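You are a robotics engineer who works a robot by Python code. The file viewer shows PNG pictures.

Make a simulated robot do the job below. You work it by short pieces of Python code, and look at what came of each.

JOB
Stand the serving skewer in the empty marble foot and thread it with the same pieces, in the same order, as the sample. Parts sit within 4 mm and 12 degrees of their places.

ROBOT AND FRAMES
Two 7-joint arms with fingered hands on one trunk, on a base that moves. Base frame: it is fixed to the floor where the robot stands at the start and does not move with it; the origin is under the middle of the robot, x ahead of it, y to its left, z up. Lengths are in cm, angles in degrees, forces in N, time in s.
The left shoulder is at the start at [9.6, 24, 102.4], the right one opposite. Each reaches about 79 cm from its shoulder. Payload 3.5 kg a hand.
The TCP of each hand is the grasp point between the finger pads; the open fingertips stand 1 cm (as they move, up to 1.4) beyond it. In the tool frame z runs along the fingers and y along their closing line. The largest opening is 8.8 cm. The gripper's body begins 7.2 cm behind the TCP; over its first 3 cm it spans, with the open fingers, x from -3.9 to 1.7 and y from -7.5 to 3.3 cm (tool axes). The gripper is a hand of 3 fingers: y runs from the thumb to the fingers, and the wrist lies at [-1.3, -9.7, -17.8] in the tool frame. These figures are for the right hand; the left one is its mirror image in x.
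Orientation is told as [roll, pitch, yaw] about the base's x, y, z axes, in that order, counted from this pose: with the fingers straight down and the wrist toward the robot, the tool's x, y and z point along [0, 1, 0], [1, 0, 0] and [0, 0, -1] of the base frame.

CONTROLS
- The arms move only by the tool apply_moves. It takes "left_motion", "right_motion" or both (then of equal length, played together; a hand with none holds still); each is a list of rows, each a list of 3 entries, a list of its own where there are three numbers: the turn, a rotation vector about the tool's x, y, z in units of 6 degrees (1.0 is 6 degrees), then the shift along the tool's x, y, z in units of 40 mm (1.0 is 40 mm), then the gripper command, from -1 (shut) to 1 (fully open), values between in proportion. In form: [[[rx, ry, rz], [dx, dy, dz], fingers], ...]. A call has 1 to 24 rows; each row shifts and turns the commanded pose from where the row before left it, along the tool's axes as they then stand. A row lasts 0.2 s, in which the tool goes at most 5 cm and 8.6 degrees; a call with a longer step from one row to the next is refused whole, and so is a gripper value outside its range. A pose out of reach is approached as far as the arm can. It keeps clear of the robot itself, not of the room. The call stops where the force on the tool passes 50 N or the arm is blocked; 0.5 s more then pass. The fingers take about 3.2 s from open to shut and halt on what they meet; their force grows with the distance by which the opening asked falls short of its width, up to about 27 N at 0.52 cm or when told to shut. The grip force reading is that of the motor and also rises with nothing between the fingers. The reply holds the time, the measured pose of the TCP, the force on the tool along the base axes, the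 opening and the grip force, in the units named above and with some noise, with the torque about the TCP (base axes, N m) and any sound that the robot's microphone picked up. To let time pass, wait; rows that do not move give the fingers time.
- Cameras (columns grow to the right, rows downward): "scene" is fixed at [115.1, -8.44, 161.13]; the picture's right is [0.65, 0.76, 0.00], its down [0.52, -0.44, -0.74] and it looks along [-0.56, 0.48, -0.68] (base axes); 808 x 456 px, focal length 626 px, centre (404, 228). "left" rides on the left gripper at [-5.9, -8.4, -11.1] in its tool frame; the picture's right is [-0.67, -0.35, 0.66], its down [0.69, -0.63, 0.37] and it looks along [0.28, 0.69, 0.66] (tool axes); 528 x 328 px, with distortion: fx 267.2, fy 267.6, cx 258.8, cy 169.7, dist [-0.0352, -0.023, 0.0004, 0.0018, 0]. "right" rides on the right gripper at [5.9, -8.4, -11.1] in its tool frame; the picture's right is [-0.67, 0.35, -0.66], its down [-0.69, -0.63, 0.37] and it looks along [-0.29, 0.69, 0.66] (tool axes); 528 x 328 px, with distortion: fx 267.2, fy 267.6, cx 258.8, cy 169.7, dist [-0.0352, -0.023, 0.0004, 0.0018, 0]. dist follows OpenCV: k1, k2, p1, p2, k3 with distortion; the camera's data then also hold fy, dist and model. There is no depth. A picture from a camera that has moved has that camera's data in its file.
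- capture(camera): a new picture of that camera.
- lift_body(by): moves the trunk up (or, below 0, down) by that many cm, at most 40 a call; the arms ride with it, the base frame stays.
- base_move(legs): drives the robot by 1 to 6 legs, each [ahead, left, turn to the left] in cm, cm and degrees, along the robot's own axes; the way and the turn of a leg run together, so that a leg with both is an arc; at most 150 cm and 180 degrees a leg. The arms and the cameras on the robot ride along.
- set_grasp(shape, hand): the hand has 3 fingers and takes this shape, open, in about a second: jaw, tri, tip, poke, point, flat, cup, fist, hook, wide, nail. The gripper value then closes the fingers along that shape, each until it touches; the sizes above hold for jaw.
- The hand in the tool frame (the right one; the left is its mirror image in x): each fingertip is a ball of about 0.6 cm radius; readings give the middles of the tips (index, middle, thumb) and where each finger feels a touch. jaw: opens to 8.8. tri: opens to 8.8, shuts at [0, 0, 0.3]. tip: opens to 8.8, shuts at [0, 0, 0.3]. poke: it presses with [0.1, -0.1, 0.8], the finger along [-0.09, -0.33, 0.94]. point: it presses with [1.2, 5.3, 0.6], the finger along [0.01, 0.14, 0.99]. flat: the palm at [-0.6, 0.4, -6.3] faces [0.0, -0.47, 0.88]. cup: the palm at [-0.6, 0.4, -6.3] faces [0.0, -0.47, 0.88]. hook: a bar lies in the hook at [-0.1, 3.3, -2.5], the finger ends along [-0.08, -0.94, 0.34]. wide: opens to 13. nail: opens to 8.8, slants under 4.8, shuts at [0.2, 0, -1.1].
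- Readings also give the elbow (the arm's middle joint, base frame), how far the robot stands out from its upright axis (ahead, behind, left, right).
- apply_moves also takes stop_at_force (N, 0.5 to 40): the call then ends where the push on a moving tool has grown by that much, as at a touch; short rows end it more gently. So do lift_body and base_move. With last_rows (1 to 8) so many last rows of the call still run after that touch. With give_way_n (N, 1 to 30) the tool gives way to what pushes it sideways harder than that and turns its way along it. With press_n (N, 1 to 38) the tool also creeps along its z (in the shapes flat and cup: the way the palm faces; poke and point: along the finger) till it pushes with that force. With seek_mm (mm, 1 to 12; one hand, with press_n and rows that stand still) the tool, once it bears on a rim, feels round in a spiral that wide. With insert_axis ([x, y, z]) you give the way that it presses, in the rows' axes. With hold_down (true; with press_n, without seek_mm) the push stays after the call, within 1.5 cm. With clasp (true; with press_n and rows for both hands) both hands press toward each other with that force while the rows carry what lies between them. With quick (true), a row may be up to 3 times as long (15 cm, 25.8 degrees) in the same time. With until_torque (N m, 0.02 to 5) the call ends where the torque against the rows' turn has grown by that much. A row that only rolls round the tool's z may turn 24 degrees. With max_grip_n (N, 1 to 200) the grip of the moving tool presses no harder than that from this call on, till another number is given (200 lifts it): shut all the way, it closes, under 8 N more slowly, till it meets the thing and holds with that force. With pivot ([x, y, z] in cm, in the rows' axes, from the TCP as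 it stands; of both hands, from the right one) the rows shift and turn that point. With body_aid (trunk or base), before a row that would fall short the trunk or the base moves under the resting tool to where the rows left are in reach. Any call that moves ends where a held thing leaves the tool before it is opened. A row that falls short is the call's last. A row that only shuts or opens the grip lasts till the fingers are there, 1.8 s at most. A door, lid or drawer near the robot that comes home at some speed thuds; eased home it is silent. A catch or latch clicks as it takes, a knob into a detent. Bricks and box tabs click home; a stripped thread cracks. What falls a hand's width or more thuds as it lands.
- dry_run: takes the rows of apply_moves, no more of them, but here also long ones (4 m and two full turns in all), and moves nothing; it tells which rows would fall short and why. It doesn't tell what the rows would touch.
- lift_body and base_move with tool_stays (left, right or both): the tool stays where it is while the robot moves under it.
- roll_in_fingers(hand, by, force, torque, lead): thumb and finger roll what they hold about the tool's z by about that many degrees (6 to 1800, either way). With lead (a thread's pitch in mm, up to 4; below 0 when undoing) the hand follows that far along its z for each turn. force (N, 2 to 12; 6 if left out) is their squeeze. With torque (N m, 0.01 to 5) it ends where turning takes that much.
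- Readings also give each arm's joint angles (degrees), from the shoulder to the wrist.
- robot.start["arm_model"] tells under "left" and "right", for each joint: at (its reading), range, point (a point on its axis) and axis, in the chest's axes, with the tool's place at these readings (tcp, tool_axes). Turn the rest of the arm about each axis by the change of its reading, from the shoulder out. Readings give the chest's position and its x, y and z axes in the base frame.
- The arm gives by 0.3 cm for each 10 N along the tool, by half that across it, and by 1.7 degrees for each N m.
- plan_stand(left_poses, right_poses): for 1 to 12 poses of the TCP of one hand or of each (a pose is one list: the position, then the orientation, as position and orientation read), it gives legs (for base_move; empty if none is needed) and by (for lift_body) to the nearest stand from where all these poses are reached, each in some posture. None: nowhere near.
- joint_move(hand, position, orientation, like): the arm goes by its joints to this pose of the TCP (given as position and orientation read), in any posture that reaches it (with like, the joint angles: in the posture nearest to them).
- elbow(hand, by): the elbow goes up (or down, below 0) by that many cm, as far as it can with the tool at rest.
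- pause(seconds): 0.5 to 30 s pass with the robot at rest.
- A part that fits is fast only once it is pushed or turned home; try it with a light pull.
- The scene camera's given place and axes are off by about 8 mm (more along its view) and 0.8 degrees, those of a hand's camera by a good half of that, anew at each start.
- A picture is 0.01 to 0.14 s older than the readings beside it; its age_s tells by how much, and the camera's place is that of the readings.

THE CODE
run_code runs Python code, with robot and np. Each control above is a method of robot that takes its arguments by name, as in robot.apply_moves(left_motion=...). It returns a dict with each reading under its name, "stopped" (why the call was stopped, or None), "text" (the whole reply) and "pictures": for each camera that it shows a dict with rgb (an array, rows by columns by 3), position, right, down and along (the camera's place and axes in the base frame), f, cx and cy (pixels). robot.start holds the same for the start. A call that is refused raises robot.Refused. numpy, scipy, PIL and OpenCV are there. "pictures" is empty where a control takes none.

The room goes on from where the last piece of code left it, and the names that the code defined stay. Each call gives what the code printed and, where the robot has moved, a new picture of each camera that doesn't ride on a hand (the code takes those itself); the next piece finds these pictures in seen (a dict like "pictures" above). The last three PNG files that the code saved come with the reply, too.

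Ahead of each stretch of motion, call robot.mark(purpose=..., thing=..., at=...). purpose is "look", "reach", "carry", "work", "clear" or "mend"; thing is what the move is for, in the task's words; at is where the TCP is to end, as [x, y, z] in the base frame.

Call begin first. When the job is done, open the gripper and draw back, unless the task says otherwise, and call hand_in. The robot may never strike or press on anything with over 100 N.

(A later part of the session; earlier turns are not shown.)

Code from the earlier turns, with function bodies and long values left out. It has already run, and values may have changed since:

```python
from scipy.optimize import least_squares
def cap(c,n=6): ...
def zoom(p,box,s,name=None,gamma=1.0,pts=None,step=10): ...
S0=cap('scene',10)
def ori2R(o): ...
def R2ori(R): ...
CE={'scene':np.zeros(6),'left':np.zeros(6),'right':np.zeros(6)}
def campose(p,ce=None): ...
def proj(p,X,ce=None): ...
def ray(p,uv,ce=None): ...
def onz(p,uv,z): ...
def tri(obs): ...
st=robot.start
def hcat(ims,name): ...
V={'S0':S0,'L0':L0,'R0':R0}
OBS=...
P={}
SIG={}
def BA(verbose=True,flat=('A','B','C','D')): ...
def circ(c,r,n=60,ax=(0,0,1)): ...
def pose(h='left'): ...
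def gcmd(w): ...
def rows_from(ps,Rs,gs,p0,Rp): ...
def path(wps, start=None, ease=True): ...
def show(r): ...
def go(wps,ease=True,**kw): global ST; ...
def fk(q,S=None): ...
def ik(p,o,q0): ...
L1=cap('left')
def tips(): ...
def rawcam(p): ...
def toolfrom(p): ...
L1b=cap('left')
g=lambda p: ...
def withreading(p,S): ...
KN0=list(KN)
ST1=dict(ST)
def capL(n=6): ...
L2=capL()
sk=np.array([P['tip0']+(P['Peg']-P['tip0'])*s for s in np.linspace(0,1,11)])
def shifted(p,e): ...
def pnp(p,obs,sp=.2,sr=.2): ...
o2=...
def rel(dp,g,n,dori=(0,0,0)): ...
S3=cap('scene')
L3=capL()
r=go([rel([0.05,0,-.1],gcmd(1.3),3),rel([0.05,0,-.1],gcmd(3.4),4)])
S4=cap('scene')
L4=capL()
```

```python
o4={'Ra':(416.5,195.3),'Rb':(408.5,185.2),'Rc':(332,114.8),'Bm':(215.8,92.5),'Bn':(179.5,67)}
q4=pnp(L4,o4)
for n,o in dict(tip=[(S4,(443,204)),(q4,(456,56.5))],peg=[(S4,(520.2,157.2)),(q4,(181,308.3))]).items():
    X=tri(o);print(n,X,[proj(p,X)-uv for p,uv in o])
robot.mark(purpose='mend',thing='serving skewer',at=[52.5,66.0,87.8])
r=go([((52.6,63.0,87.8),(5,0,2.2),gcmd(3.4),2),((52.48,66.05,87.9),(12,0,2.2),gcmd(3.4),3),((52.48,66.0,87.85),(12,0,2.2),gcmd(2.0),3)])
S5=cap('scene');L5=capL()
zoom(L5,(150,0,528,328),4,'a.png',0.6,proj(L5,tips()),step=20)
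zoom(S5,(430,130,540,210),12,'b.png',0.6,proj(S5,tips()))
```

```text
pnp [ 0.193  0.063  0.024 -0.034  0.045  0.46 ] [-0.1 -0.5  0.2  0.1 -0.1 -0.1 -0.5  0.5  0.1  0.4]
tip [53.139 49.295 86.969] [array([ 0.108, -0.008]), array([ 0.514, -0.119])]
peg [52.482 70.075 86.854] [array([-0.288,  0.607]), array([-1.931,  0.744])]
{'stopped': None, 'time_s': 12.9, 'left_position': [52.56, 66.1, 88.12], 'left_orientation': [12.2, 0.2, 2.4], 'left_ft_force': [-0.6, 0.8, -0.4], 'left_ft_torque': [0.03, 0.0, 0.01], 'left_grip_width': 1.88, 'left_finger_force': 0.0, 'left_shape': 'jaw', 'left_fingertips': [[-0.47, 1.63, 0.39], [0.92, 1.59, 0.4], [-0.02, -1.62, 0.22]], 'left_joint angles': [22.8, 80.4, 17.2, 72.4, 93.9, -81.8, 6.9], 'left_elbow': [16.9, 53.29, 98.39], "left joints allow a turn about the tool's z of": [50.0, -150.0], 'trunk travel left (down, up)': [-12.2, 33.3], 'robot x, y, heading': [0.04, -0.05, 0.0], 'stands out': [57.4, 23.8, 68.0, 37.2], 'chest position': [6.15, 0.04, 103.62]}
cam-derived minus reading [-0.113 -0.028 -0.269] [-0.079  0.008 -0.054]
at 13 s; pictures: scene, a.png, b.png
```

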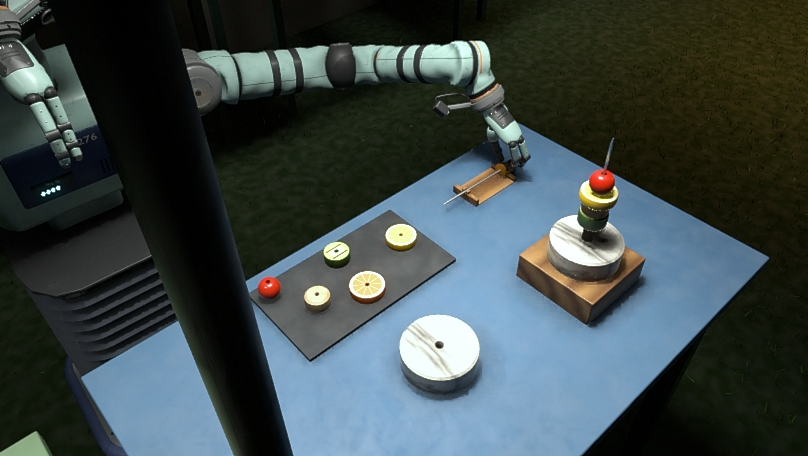

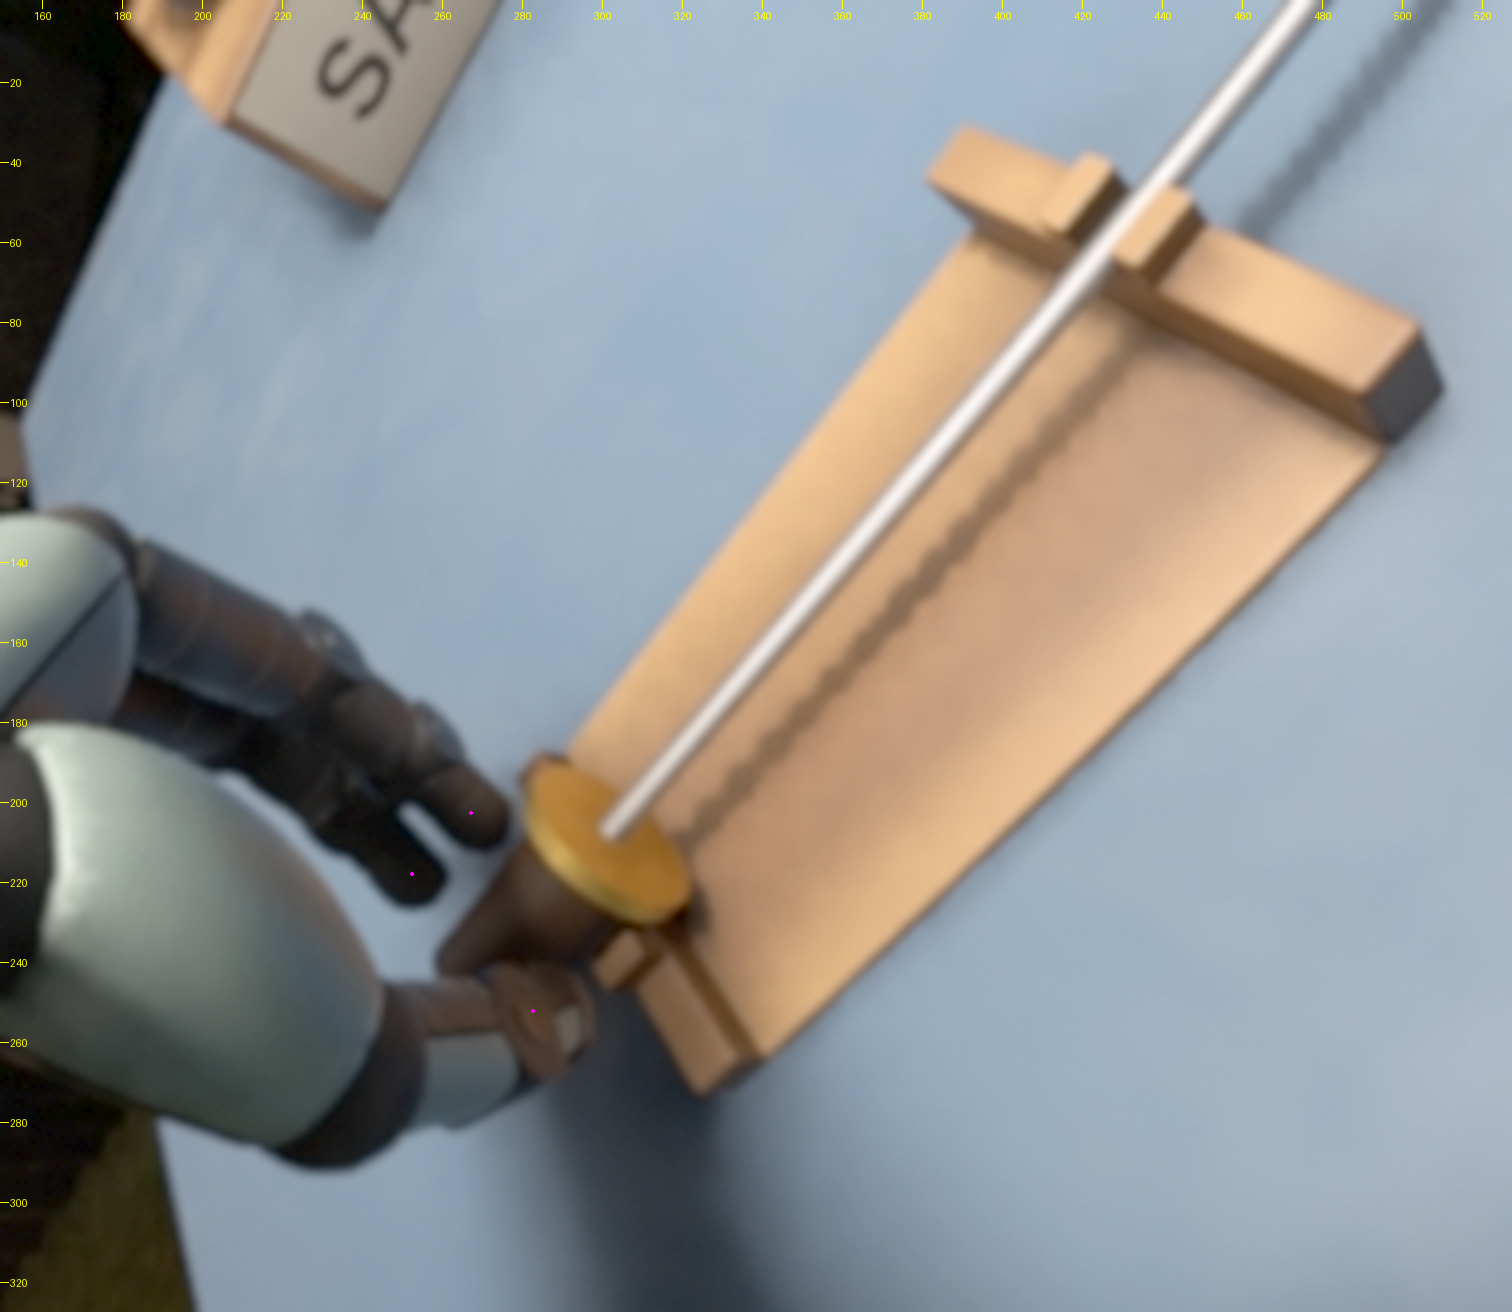

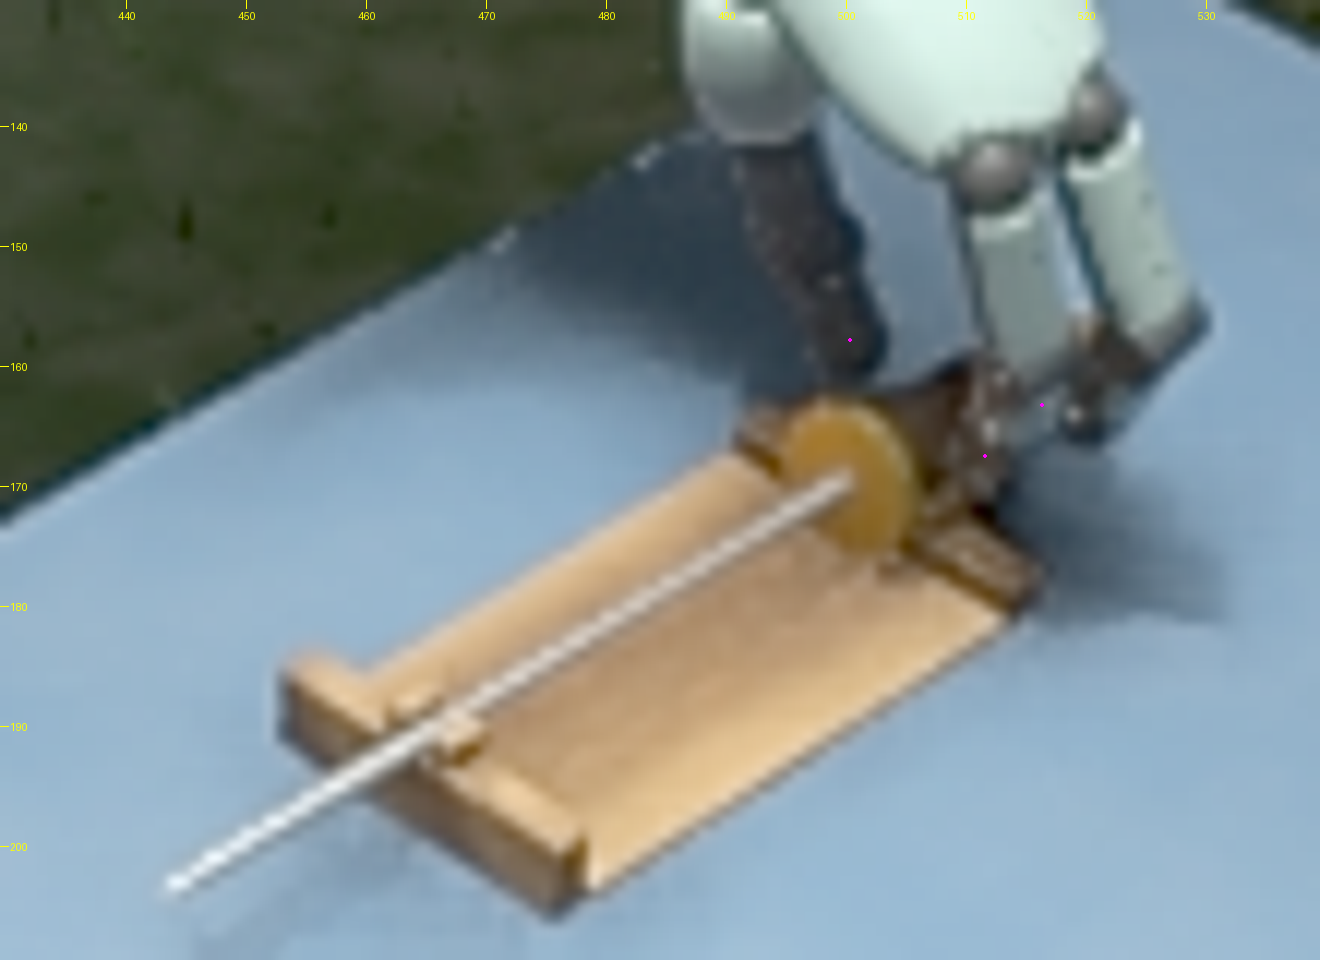

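```python
o5={'Ra':(510.8,96.5),'Rb':(504.7,80.7),'Rc':(390,30),'Bm':(244.5,53),'Bn':(204.5,30.7)}
V.update(L1=L1b,L2=L2['raw'],L4=L4['raw'],L5=L5['raw'],S4=S4,S5=S5)
for v,o in dict(L2=o2,L4=o4,L5=o5).items():
    for k,uv in o.items():OBS[k][v]=uv
OBS['tip4']={'S0':(443,204),'L4':(456,56.5)}
OBS['Guard5']={'S0':(500,169.2),'L5':(301.3,207.3)}
OBS['Cheek']={'L1':(294,294.5),'L5':(304,238.7)}
OBS['Rd']={'L1':(308,319),'L5':(324.5,273.3),'L4':(248,323),'L2':(252.5,321.5)}
def tipsat(p,ft):
    pp,RR=toolfrom(p);return pp+np.array(ft)@RR.T
T=tipsat(L1b,ST1['left_fingertips']);T2=tipsat(V['L2'],L2['ST']['left_fingertips']);T4=tipsat(V['L4'],L4['ST']['left_fingertips']);T5=tipsat(V['L5'],L5['ST']['left_fingertips'])
KN=KN0+[('L1',T[0],(264.5,197),1.5),('L1',T[1],(249.5,211.5),1.5),('S0',T[0],(490.5,160),1.),('S0',T[2],(475,147.3),1.),
('S0',T2[0],(492.7,180.2),1.),('S0',T2[2],(483.7,171),1.),('S0',T4[0],(496.7,184.4),1.),('S0',T4[2],(480.2,171),1.),('S0',T5[2],(500.2,158.2),1.),('L5',T5[0],(268.3,203.3),1.5),('L5',T5[1],(252.5,218),1.5)]
BA()
pp,RR=toolfrom(V['L5']);print(pp,R2ori(RR),T5)
```

```text
cost 62.485484993835 {'scene': array([-0.746,  0.442, -0.141, -0.619, -1.269,  0.058]), 'left': array([-0.155, -0.373, -0.172, -0.065,  0.309,  0.206]), 'right': array([-0.115, -0.21 ,  0.651, -0.142,  0.155,  0.015])} [0.402 0.322 0.171 0.174 0.206 0.137 0.05  0.054 0.069 0.111 0.108 0.153 0.127 0.102 0.201 0.225 0.264 0.157]
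foot [76.663 26.959 89.198] [0.13 0.09 0.13] {'S0': [-0.0, -0.0], 'L0': [-0.0, 0.1], 'R0': [0.1, 0.0]}
orange [59.887 26.859 87.47 ] [0.11 0.07 0.1 ] {'S0': [-0.0, 0.0], 'L0': [0.0, -0.0], 'R0': [-0.0, -0.1]}
mush [57.175 19.352 88.35 ] [0.11 0.06 0.1 ] {'S0': [-0.0, -0.0], 'L0': [-0.0, -0.0], 'R0': [-0.0, 0.0]}
tom [50.708 14.687 89.063] [0.11 0.06 0.09] {'S0': [-0.0, -0.0], 'L0': [-0.1, -0.0], 'R0': [-0.0, 0.1]}
zuc [51.114 27.152 87.961] [0.1  0.06 0.1 ] {'S0': [0.1, -0.0], 'L0': [0.1, -0.0]}
lem [54.517 38.038 87.413] [0.09 0.07 0.1 ] {'S0': [0.2, -0.1], 'L0': [0.2, -0.1]}
A [46.715 41.65  85.82 ] [0.12 0.11 0.11] {'S0': [-0.3, -0.2], 'L0': [-0.3, -0.1]}
B [63.576 42.455 85.822] [0.13 0.12 0.11] {'S0': [-0.0, -0.1], 'L0': [-0.1, -0.1]}
C [64.928 12.695 85.828] [0.15 0.09 0.11] {'S0': [-0.2, 0.2], 'L0': [-0.2, 0.6], 'R0': [0.2, 0.1]}
D [48.087 11.93  85.825] [0.13 0.09 0.11] {'L0': [-0.1, 0.1], 'R0': [0.1, 0.1]}
tip0 [52.988 48.462 86.908] [0.08 0.06 0.1 ] {'S0': [-0.3, -0.4], 'L0': [1.5, 0.2], 'L1': [-1.6, -0.4], 'L2': [0.6, 0.3]}
T1 [ 45.937 -13.789  85.149] [0.19 0.13 0.19] {'S0': [-0.3, 0.0], 'R0': [-0.3, -0.3]}
stip [ 78.871  55.129 112.464] [0.16 0.16 0.13] {'S0': [0.0, -0.1], 'L0': [0.2, -0.0]}
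Peg [52.125 69.336 86.721] [0.08 0.14 0.13] {'S0': [-0.1, -0.2], 'L1': [-1.2, 0.2], 'L2': [0.9, -0.1]}
Ra [49.86  54.415 84.946] [0.07 0.05 0.12] {'S0': [0.1, 0.6], 'L1': [-1.9, -0.5], 'L0': [2.0, 0.8], 'L2': [0.2, 0.5], 'L4': [-1.0, -0.2], 'L5': [1.4, -0.2]}
Rb [49.857 54.386 86.329] [0.07 0.05 0.11] {'S0': [0.3, 0.5], 'L1': [-1.9, -0.8], 'L2': [0.3, 0.2], 'L4': [-0.8, -0.0], 'L5': [1.7, 0.3]}
Rc [55.89  54.628 86.401] [0.09 0.05 0.09] {'S0': [0.3, -0.1], 'L1': [-1.9, -0.9], 'L2': [0.5, 0.8], 'L4': [-0.8, 0.1], 'L5': [1.2, -0.2]}
Bl [72.206 47.847 85.098] [0.13 0.08 0.12] {'S0': [-0.2, 0.2], 'L1': [-0.7, -0.2], 'L0': [1.4, 0.8]}
Gr [78.917 54.931 94.123] [0.14 0.09 0.1 ] {'S0': [0.0, -0.0], 'L1': [0.0, -0.0]}
Bm [71.715 61.646 85.128] [0.35 0.11 0.19] {'L1': [-1.1, -1.0], 'L0': [0.5, 0.4], 'L2': [0.4, 0.6], 'L4': [-0.7, 0.4], 'L5': [0.5, -0.4]}
Bn [71.813 61.675 89.808] [0.31 0.1  0.13] {'L1': [-1.8, -0.9], 'L0': [0.7, 0.4], 'L2': [1.0, 1.0], 'L4': [-0.6, 0.3], 'L5': [0.2, -0.6]}
tip4 [52.828 49.095 86.81 ] [0.09 0.07 0.11] {'S0': [-0.6, 0.0], 'L4': [-0.1, 0.0]}
Guard5 [52.448 64.2   86.857] [0.09 0.09 0.13] {'S0': [-0.0, 0.0], 'L5': [-0.0, 0.0]}
Cheek [51.182 65.291 86.425] [0.16 0.23 0.3 ] {'L1': [-1.6, -0.1], 'L5': [0.9, 0.0]}
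Rd [49.53  66.077 85.155] [0.13 0.26 0.34] {'L1': [-2.1, -0.5], 'L5': [0.6, 0.0], 'L4': [-0.7, 0.2], 'L2': [1.1, 0.1]}
[('S0', [-0.5, 0.2]), ('S0', [-0.8, -1.3]), ('S0', [0.5, -0.4]), ('S0', [0.3, 1.1]), ('S0', [0.6, -0.2]), ('L0', [0.2, 0.4]), ('L0', [0.1, -0.6]), ('R0', [0.6, 0.1]), ('R0', [-0.6, -0.8]), ('L1', [1.3, 0.1]), ('L1', [1.2, -0.5]), ('S0', [-0.4, 0.7]), ('S0', [-0.4, 0.3]), ('S0', [0.1, -0.1]), ('S0', [0.2, 0.3]), ('S0', [-0.1, -0.6]), ('S0', [0.1, 0.5]), ('S0', [0.8, 0.1]), ('L5', [-0.1, -0.5]), ('L5', [0.9, -0.2])]
[52.447 66.072 87.851] [12.121  0.208  2.346] [[54.089 65.761 87.365]
 [53.994 67.119 87.647]
 [50.826 66.032 87.637]]
at 13 s; pictures: none, as the robot has not moved
```

```python
FT={'L0':st['left_fingertips'],'L1':ST1['left_fingertips'],'L2':L2['ST']['left_fingertips'],'L4':L4['ST']['left_fingertips'],'L5':L5['ST']['left_fingertips']}
RD={'L0':st,'L1':ST1,'L2':L2['ST'],'L4':L4['ST'],'L5':L5['ST']}
# (seen in, hand pose of view, finger, pixel, sigma)
KF=[('S0','L0',0,(349.5,60),1.),('S0','L0',1,(357.5,59),1.),('S0','L0',2,(315,36.5),1.),('L0','L0',0,(248,167),1.2),('L0','L0',1,(235.5,181.5),1.2),
('L1','L1',0,(264.5,197),1.),('L1','L1',1,(249.5,211.5),1.),('S0','L1',0,(490.5,160),1.),('S0','L1',2,(475,147.3),1.),
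('S0','L2',0,(492.7,180.2),1.),('S0','L2',2,(483.7,171),1.),('S0','L4',0,(496.7,184.4),1.),('S0','L4',2,(480.2,171),1.),('S0','L5',2,(500.2,158.2),1.),('L5','L5',0,(268.3,203.3),1.),('L5','L5',1,(252.5,218),1.)]
KN=[k for k in KN0 if k[0]=='R0' or k[1][1]<10]
VO={};VF={}
def BA(verbose=True,flats=(('A','B','C','D'),('T1','Ra','Bl','Bm'),('Rb','Rc'))):
    names=list(OBS);lv=[v for v in V if v[0]=='L']
    X0=[P[k] if k in P else tri([(V[v],uv) for v,uv in OBS[k].items()]) for k in names]
    x0=np.r_[CE['scene'],CE['left'],CE['right'],np.ravel([VO.get(v,np.zeros(6)) for v in lv]),np.ravel(X0)];n0=18+6*len(lv)
    by={}
    for i,k in enumerate(names):
        for v,uv in OBS[k].items(): by.setdefault(v,[]).append((i,uv[0],uv[1],SIG.get(k,0.7 if k[0].isupper() or 'tip' in k else 0.35)))
    by={v:np.array(a) for v,a in by.items()}
    def res(x):
        ce={'scene':x[:6],'left':x[6:12],'right':x[12:18]};X=x[n0:].reshape(-1,3);r=[]
        W=dict(V)
        for j,v in enumerate(lv):W[v]=shifted(V[v],x[18+6*j:24+6*j])
        for v,a in by.items(): r.append(((proj(W[v],X[a[:,0].astype(int)],ce)-a[:,1:3])/a[:,3:]).ravel())
        for v,Xk,uv,s in KN: r.append((proj(W[v],Xk,ce)-uv)/s)
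        TT={v:tipsat(W[v],FT[v]) for v in set(k[1] for k in KF)}
        for v,h,f,uv,s in KF: r.append((proj(W[v],TT[h][f],ce)-uv)/s)
        r+=[x[:6]/np.array([.8,.8,1.2,.8,.8,.8]),x[6:18]/.45,x[18:n0]/.15]
        for fl in flats:
            z=np.array([X[names.index(k),2] for k in fl]);r.append((z-z.mean())/0.05)
        res.W=W
        return np.concatenate(r)
    s=least_squares(res,x0,loss='soft_l1',f_scale=2,max_nfev=12);x=s.x;res(x);VF.update(res.W)
    cov=np.linalg.inv(s.jac.T@s.jac);sd=np.sqrt(np.diag(cov))
    CE.update({'scene':x[:6],'left':x[6:12],'right':x[12:18]})
    print('cost',s.cost,CE)
    for j,v in enumerate(lv):
        VO[v]=x[18+6*j:24+6*j];pp,RR=toolfrom(VF[v]);print(v,'vs cam',VO[v],'vs reading',pp-RD[v]['left_position'],R2ori(RR)-RD[v]['left_orientation'])
    for i,k in enumerate(names):
        P[k]=x[n0+3*i:n0+3+3*i]
        if verbose is True or (verbose and k in verbose): print(k,P[k],sd[n0+3*i:n0+3+3*i].round(2),{v:(proj(VF[v],P[k])-uv).round(1).tolist() for v,uv in OBS[k].items()})
BA()
pp,RR=toolfrom(VF['L5']);print(pp,R2ori(RR),tipsat(VF['L5'],FT['L5']))
gd=P['Guard5'];d=gd-P['tip4'];d/=np.linalg.norm(d);print(d)
pts=np.vstack([circ(gd+d*s,r,50,d) for s,r in[(0,1.25),(.3,1.25),(3.3,.75)]])
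zoom(L5,(240,180,350,280),11,'a.png',0.55,proj(VF['L5'],pts))
```

```text
cost 15.370149412728194 {'scene': array([-0.669,  0.395, -0.137, -0.647, -1.293, -0.024]), 'left': array([-0.119, -0.406, -0.06 , -0.177,  0.302,  0.061]), 'right': array([-0.059, -0.204,  0.782, -0.061, -0.026, -0.086])}
L0 vs cam [-0.036  0.017 -0.095 -0.042  0.04   0.04 ] vs reading [-0.036  0.017 -0.095] [-0.042  0.04   0.04 ]
L1 vs cam [ 0.059  0.071  0.111  0.017 -0.039 -0.076] vs reading [-0.27  -0.056 -0.102] [-0.11   0.01  -0.175]
L2 vs cam [ 0.009  0.008 -0.061 -0.005  0.063  0.03 ] vs reading [-0.135 -0.032 -0.162] [ 0.025 -0.01   0.013]
L4 vs cam [0.012 0.037 0.049 0.003 0.004 0.062] vs reading [-0.12  -0.007 -0.009] [-0.095 -0.037  0.06 ]
L5 vs cam [-0.043 -0.083  0.02   0.014  0.014 -0.044] vs reading [-0.156 -0.112 -0.249] [-0.064  0.021 -0.098]
foot [76.629 27.082 89.068] [0.15 0.1  0.14] {'S0': [-0.0, -0.0], 'L0': [-0.1, -0.0], 'R0': [-0.0, 0.1]}
orange [59.857 26.93  87.375] [0.12 0.08 0.11] {'S0': [-0.0, 0.0], 'L0': [-0.0, -0.0], 'R0': [-0.0, -0.0]}
mush [57.17  19.415 88.261] [0.12 0.07 0.11] {'S0': [0.1, 0.0], 'L0': [0.0, -0.1], 'R0': [-0.0, 0.0]}
tom [50.728 14.734 88.984] [0.12 0.07 0.11] {'S0': [0.1, 0.0], 'L0': [0.1, -0.0], 'R0': [-0.0, -0.0]}
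zuc [51.093 27.192 87.882] [0.11 0.08 0.11] {'S0': [0.0, -0.0], 'L0': [0.0, -0.0]}
lem [54.462 38.084 87.309] [0.1  0.08 0.11] {'S0': [-0.0, 0.0], 'L0': [-0.0, 0.0]}
A [46.663 41.663 85.709] [0.13 0.12 0.13] {'S0': [-0.6, -0.0], 'L0': [-0.5, -0.0]}
B [63.508 42.535 85.71 ] [0.14 0.13 0.13] {'S0': [-0.2, -0.1], 'L0': [-0.4, -0.1]}
C [64.936 12.777 85.728] [0.16 0.1  0.13] {'S0': [-0.1, 0.1], 'L0': [-0.1, 0.5], 'R0': [0.2, 0.1]}
D [48.129 11.967 85.72 ] [0.15 0.1  0.13] {'L0': [0.1, 0.2], 'R0': [0.2, -0.0]}
tip0 [53.07  48.522 86.865] [0.1  0.09 0.12] {'S0': [0.1, -0.2], 'L0': [0.4, -0.4], 'L1': [-0.1, 0.2], 'L2': [0.0, -0.1]}
T1 [ 46.016 -13.765  85.115] [0.2  0.13 0.11] {'S0': [-0.3, -0.1], 'R0': [-0.2, -0.3]}
stip [ 78.757  55.328 112.298] [0.18 0.18 0.15] {'S0': [-0.1, 0.3], 'L0': [-0.5, 0.1]}
Peg [52.17  69.333 86.654] [0.11 0.17 0.15] {'S0': [0.0, 0.2], 'L1': [0.3, 0.4], 'L2': [-0.2, -0.3]}
Ra [49.856 54.419 85.109] [0.09 0.08 0.11] {'S0': [0.0, -0.1], 'L1': [-0.1, 0.3], 'L0': [0.6, 0.2], 'L2': [-0.1, 0.2], 'L4': [-0.1, -0.1], 'L5': [0.1, -0.3]}
Rb [49.857 54.393 86.466] [0.09 0.08 0.11] {'S0': [0.2, -0.1], 'L1': [-0.1, -0.0], 'L2': [-0.1, -0.2], 'L4': [0.1, 0.0], 'L5': [0.1, 0.2]}
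Rc [55.855 54.641 86.463] [0.1  0.08 0.11] {'S0': [0.1, -0.4], 'L1': [-0.1, -0.3], 'L2': [0.1, 0.1], 'L4': [0.1, -0.1], 'L5': [0.0, 0.2]}
Bl [72.239 47.948 85.124] [0.14 0.12 0.11] {'S0': [0.2, 0.0], 'L1': [-0.1, 0.0], 'L0': [0.5, 0.1]}
Gr [78.917 55.028 94.174] [0.16 0.14 0.14] {'S0': [0.2, -0.3], 'L1': [0.3, -0.1]}
Bm [71.604 61.663 85.124] [0.2  0.12 0.11] {'L1': [0.1, -0.5], 'L0': [-0.1, -0.0], 'L2': [-0.1, 0.1], 'L4': [-0.1, 0.2], 'L5': [0.2, 0.1]}
Bn [71.585 61.662 89.818] [0.3  0.13 0.15] {'L1': [-0.4, -0.2], 'L0': [0.2, 0.2], 'L2': [0.3, 0.3], 'L4': [-0.0, 0.1], 'L5': [-0.1, -0.2]}
tip4 [52.909 49.16  86.831] [0.11 0.1  0.13] {'S0': [-0.2, 0.0], 'L4': [-0.0, 0.0]}
Guard5 [52.447 64.122 86.823] [0.12 0.13 0.15] {'S0': [-0.4, 0.4], 'L5': [-0.1, 0.0]}
Cheek [51.229 65.261 86.377] [0.19 0.28 0.35] {'L1': [0.1, 0.0], 'L5': [-0.1, 0.0]}
Rd [49.514 65.922 85.254] [0.17 0.33 0.4 ] {'L1': [-0.2, -0.1], 'L5': [-0.1, -0.2], 'L4': [-0.1, 0.1], 'L2': [0.3, 0.1]}
[52.404 65.988 87.871] [12.136  0.221  2.302] [[54.046 65.676 87.384]
 [53.952 67.035 87.667]
 [50.783 65.95  87.658]]
[-0.031  1.    -0.001]
at 13 s; pictures: a.png
```

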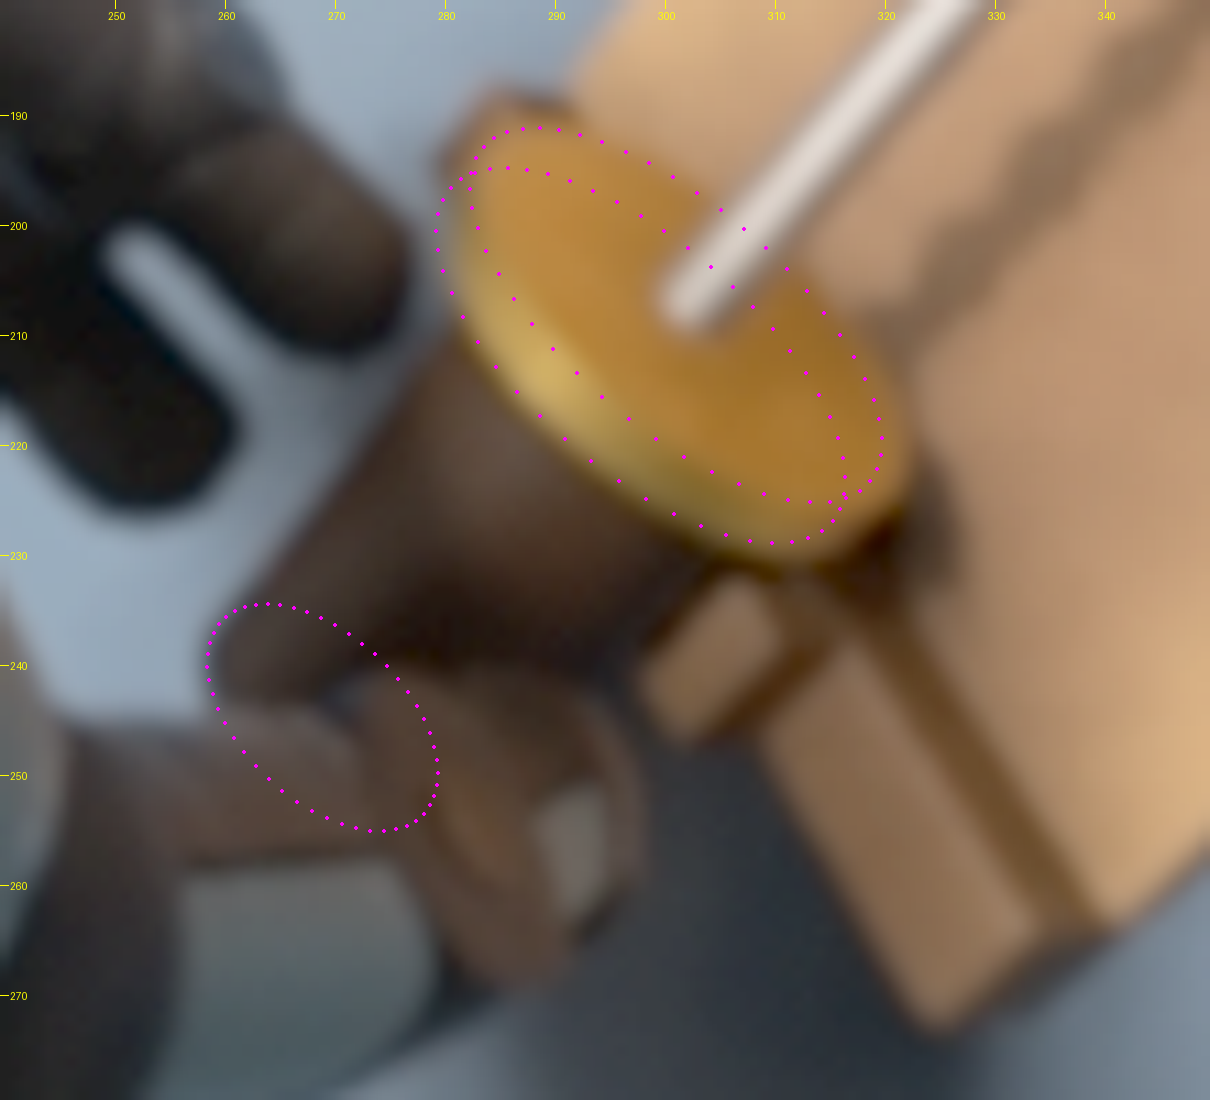

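```python
robot.mark(purpose='reach',thing='serving skewer',at=[52.6,63.7,87.2])
g=gcmd(1.68)
r=go([rel([.02,-.6,-.3],g,3),rel([.04,-1.5,-.35],g,3),rel([.07,-2.4,-.82],g,3)],stop_at_force=5)
S6=cap('scene');L6=capL()
zoom(L6,(150,0,528,328),4,'a.png',0.6,proj(L6,tips()),step=20)
zoom(S6,(420,130,540,220),11,'b.png',0.6,proj(S6,tips()))
```

```text
{'stopped': None, 'time_s': 15.1, 'left_position': [52.58, 63.58, 87.11], 'left_orientation': [12.2, 0.0, 2.5], 'left_ft_force': [0.5, 0.7, 1.7], 'left_ft_torque': [0.02, -0.03, 0.03], 'left_grip_width': 1.46, 'left_finger_force': 0.1, 'left_shape': 'jaw', 'left_fingertips': [[-0.46, 1.42, 0.32], [0.86, 1.41, 0.3], [0.03, -1.61, 0.26]], 'left_touch': [None, [1.28, 1.2, 0.86], None], 'left_joint angles': [19.3, 79.9, 17.7, 78.9, 92.1, -80.9, 12.3], 'left_elbow': [15.77, 53.24, 97.72], "left joints allow a turn about the tool's z of": [60.0, -110.0], 'trunk travel left (down, up)': [-12.2, 33.3], 'robot x, y, heading': [0.04, -0.05, 0.0], 'stands out': [57.3, 23.8, 65.8, 37.2], 'chest position': [6.12, 0.02, 103.63]}
cam-derived minus reading [-0.002  0.031 -0.074] [ 0.003  0.115 -0.263]
at 15 s; pictures: scene, a.png, b.png
```

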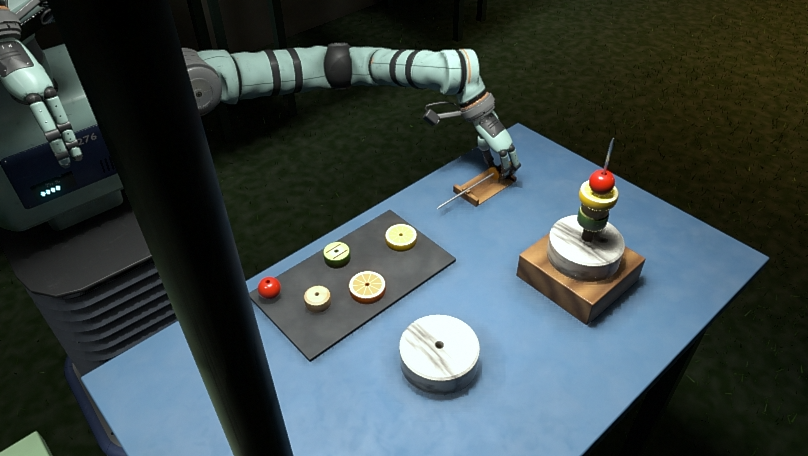

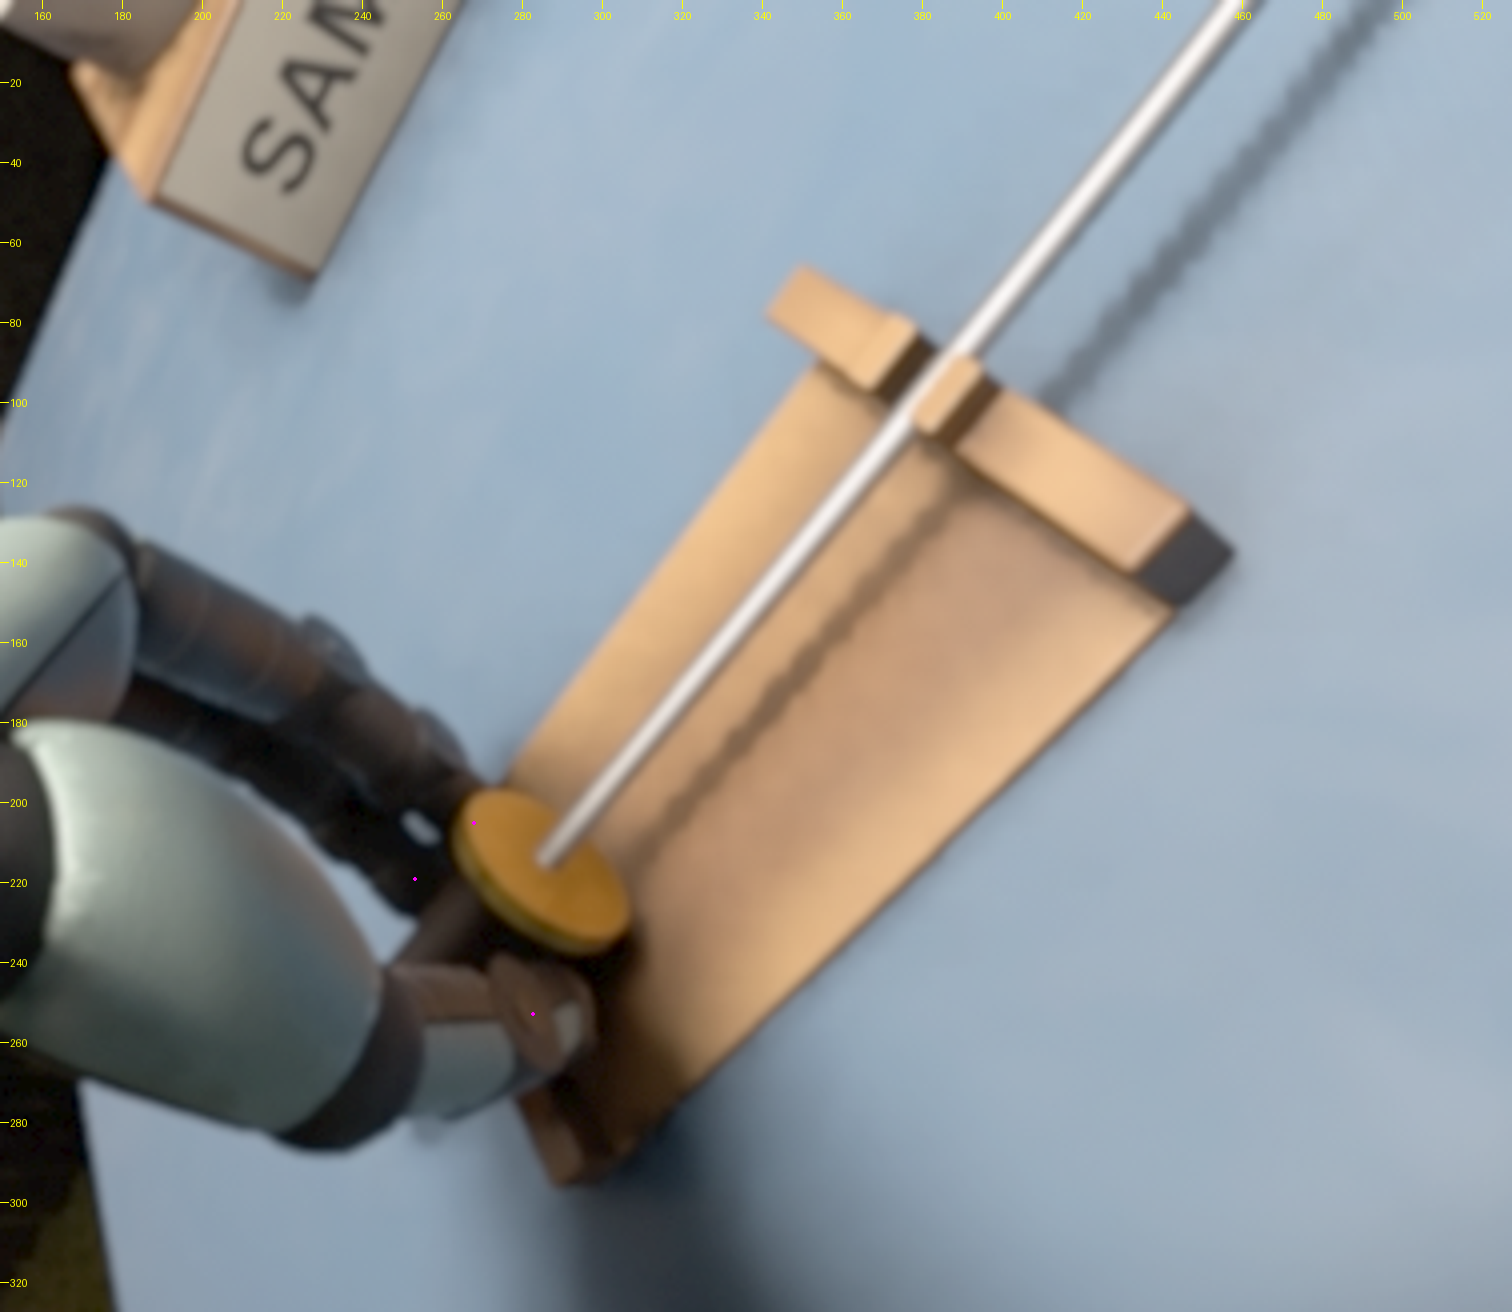

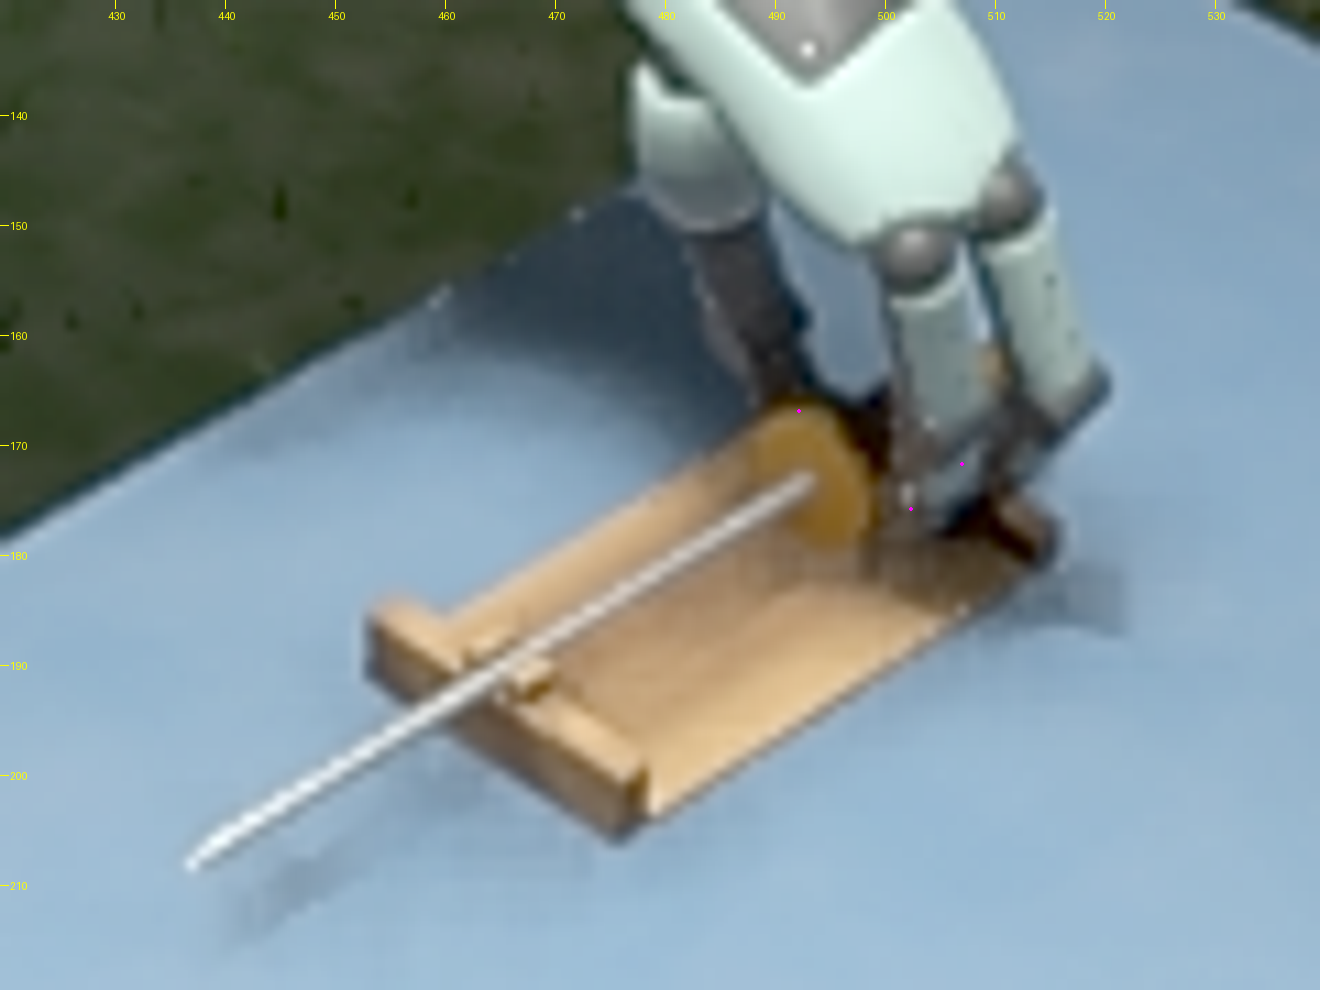

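```python
q6=pnp(L6['raw'],{'Ra':(458.5,137.3),'Rb':(447,125.8),'Rc':(350,64.8),'Bm':(227.5,70.5),'Bn':(185.8,49.5)},.15,.15)
pp,RR=toolfrom(q6);print(pp,R2ori(RR))
X=tri([(S6,(493.3,173.2)),(q6,(285.8,214.3))]);print(X,RR.T@(X-pp))
X=onz(q6,(286.3,214.7),86.77);t=onz(S6,(436,208.7),86.8);d=(X-t)/np.linalg.norm(X-t);print(X,t,d)
for s in(0,.3,1,1.5,2.4,3.3):print(s,RR.T@(X+d*s-pp))
```

```text
pnp [-0.127  0.008  0.019 -0.025  0.003  0.029] [-0.1 -0.   0.4  0.2 -0.4 -0.3 -0.2 -0.2  0.2  0.5]
[52.451 63.619 87.055] [12.179  0.118  2.265]
[52.423 62.409 86.759] [-1.243 -0.075  0.035]
[52.345 62.326 86.77 ] [53.049 47.411 86.8  ] [-0.047  0.999 -0.002]
0 [-1.318 -0.157  0.007]
0.3 [-1.025 -0.159  0.071]
1 [-0.341 -0.164  0.22 ]
1.5 [ 0.147 -0.168  0.327]
2.4 [ 1.026 -0.175  0.518]
3.3 [ 1.906 -0.182  0.71 ]
at 15 s; pictures: none, as the robot has not moved
```

```python
r=go([rel([0,0,0],-1,5)],max_grip_n=7)
S7=cap('scene');L7=capL()
zoom(L7,(150,0,528,328),4,'a.png',0.6,proj(L7,tips()),step=20)
```

```text
{'stopped': None, 'time_s': 16.7, 'left_position': [52.58, 63.57, 87.07], 'left_orientation': [12.2, 0.3, 2.4], 'left_ft_force': [0.7, -0.9, 1.2], 'left_mean force': [0.49, -0.14, 1.75], 'left_ft_torque': [0.0, 0.0, 0.0], 'left_grip_width': 1.2, 'left_finger_force': 6.8, 'left_shape': 'jaw', 'left_fingertips': [[-0.52, 1.17, 0.36], [1.03, 1.25, 0.3], [0.1, -1.35, 0.27]], 'left_touch': [[-0.64, 1.0, 0.33], [0.94, 0.93, 0.53], [-0.04, -0.99, 0.3]], 'left_joint angles': [19.3, 79.9, 17.7, 78.9, 92.1, -80.9, 12.3], 'left_elbow': [15.77, 53.24, 97.72], "left joints allow a turn about the tool's z of": [60.0, -110.0], 'trunk travel left (down, up)': [-12.2, 33.3], 'robot x, y, heading': [0.04, -0.05, 0.0], 'stands out': [57.2, 23.8, 65.8, 37.2], 'chest position': [6.14, 0.01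, 103.62]}
cam-derived minus reading [-0.009  0.032 -0.078] [-0.063 -0.154 -0.148]
at 17 s; pictures: scene, a.png
```

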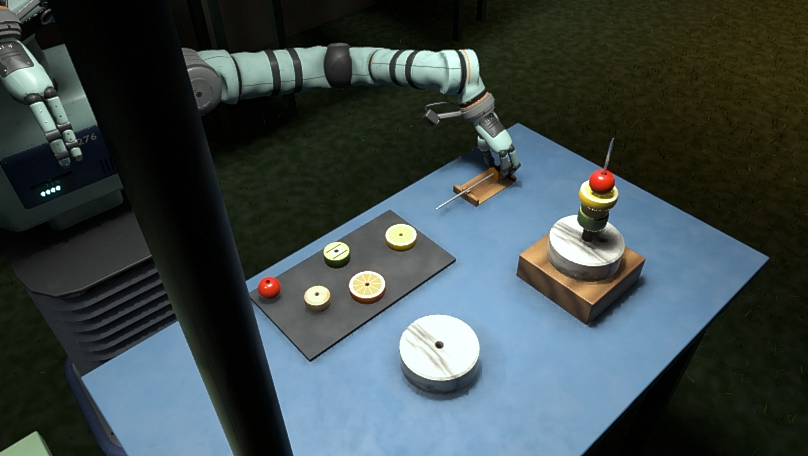

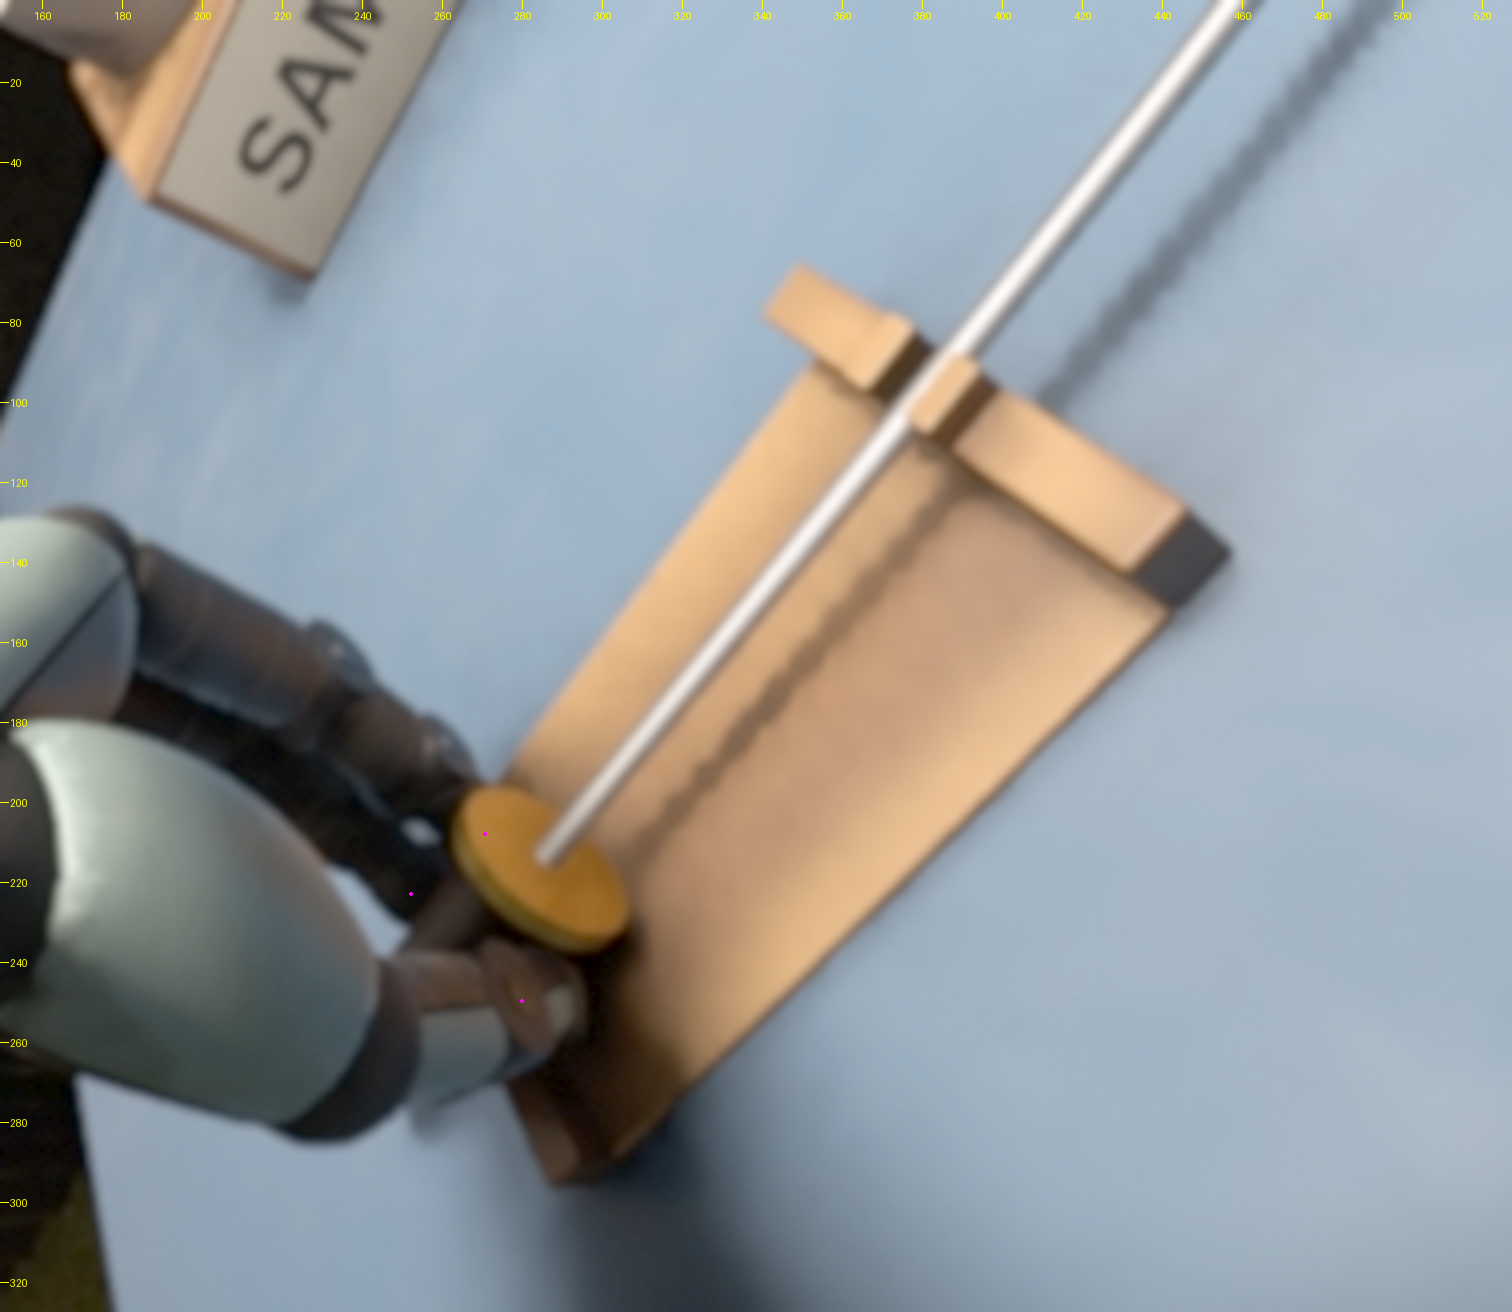

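```python
robot.mark(purpose='carry',thing='serving skewer',at=[76.7,27.4,91.2])
r=go([rel([0,-.1,2.0],-1,4)])
S8=cap('scene');L8=capL()
zoom(L8,(150,0,528,328),4,'a.png',0.6,proj(L8,tips()),step=20)
```

```text
{'stopped': None, 'time_s': 17.8, 'left_position': [52.53, 63.5, 89.17], 'left_orientation': [12.2, 0.3, 2.4], 'left_ft_force': [0.2, 0.0, -0.8], 'left_ft_torque': [-0.02, 0.02, -0.03], 'left_grip_width': 1.19, 'left_finger_force': 6.5, 'left_shape': 'jaw', 'left_fingertips': [[-0.52, 1.17, 0.36], [1.03, 1.25, 0.3], [0.1, -1.35, 0.27]], 'left_touch': [[-0.6, 0.89, 0.3], [1.03, 0.87, 0.36], [0.1, -1.01, 0.31]], 'left_joint angles': [20.5, 81.1, 18.9, 78.9, 93.8, -84.2, 13.6], 'left_elbow': [16.12, 53.06, 98.49], "left joints allow a turn about the tool's z of": [60.0, -110.0], 'trunk travel left (down, up)': [-12.2, 33.3], 'robot x, y, heading': [0.04, -0.05, 0.0], 'stands out': [57.2, 23.8, 65.7, 37.2], 'chest position': [6.15, 0.04, 103.59]}
cam-derived minus reading [-0.104  0.11  -0.103] [-0.067 -0.122 -0.15 ]
at 18 s; pictures: scene, a.png
```

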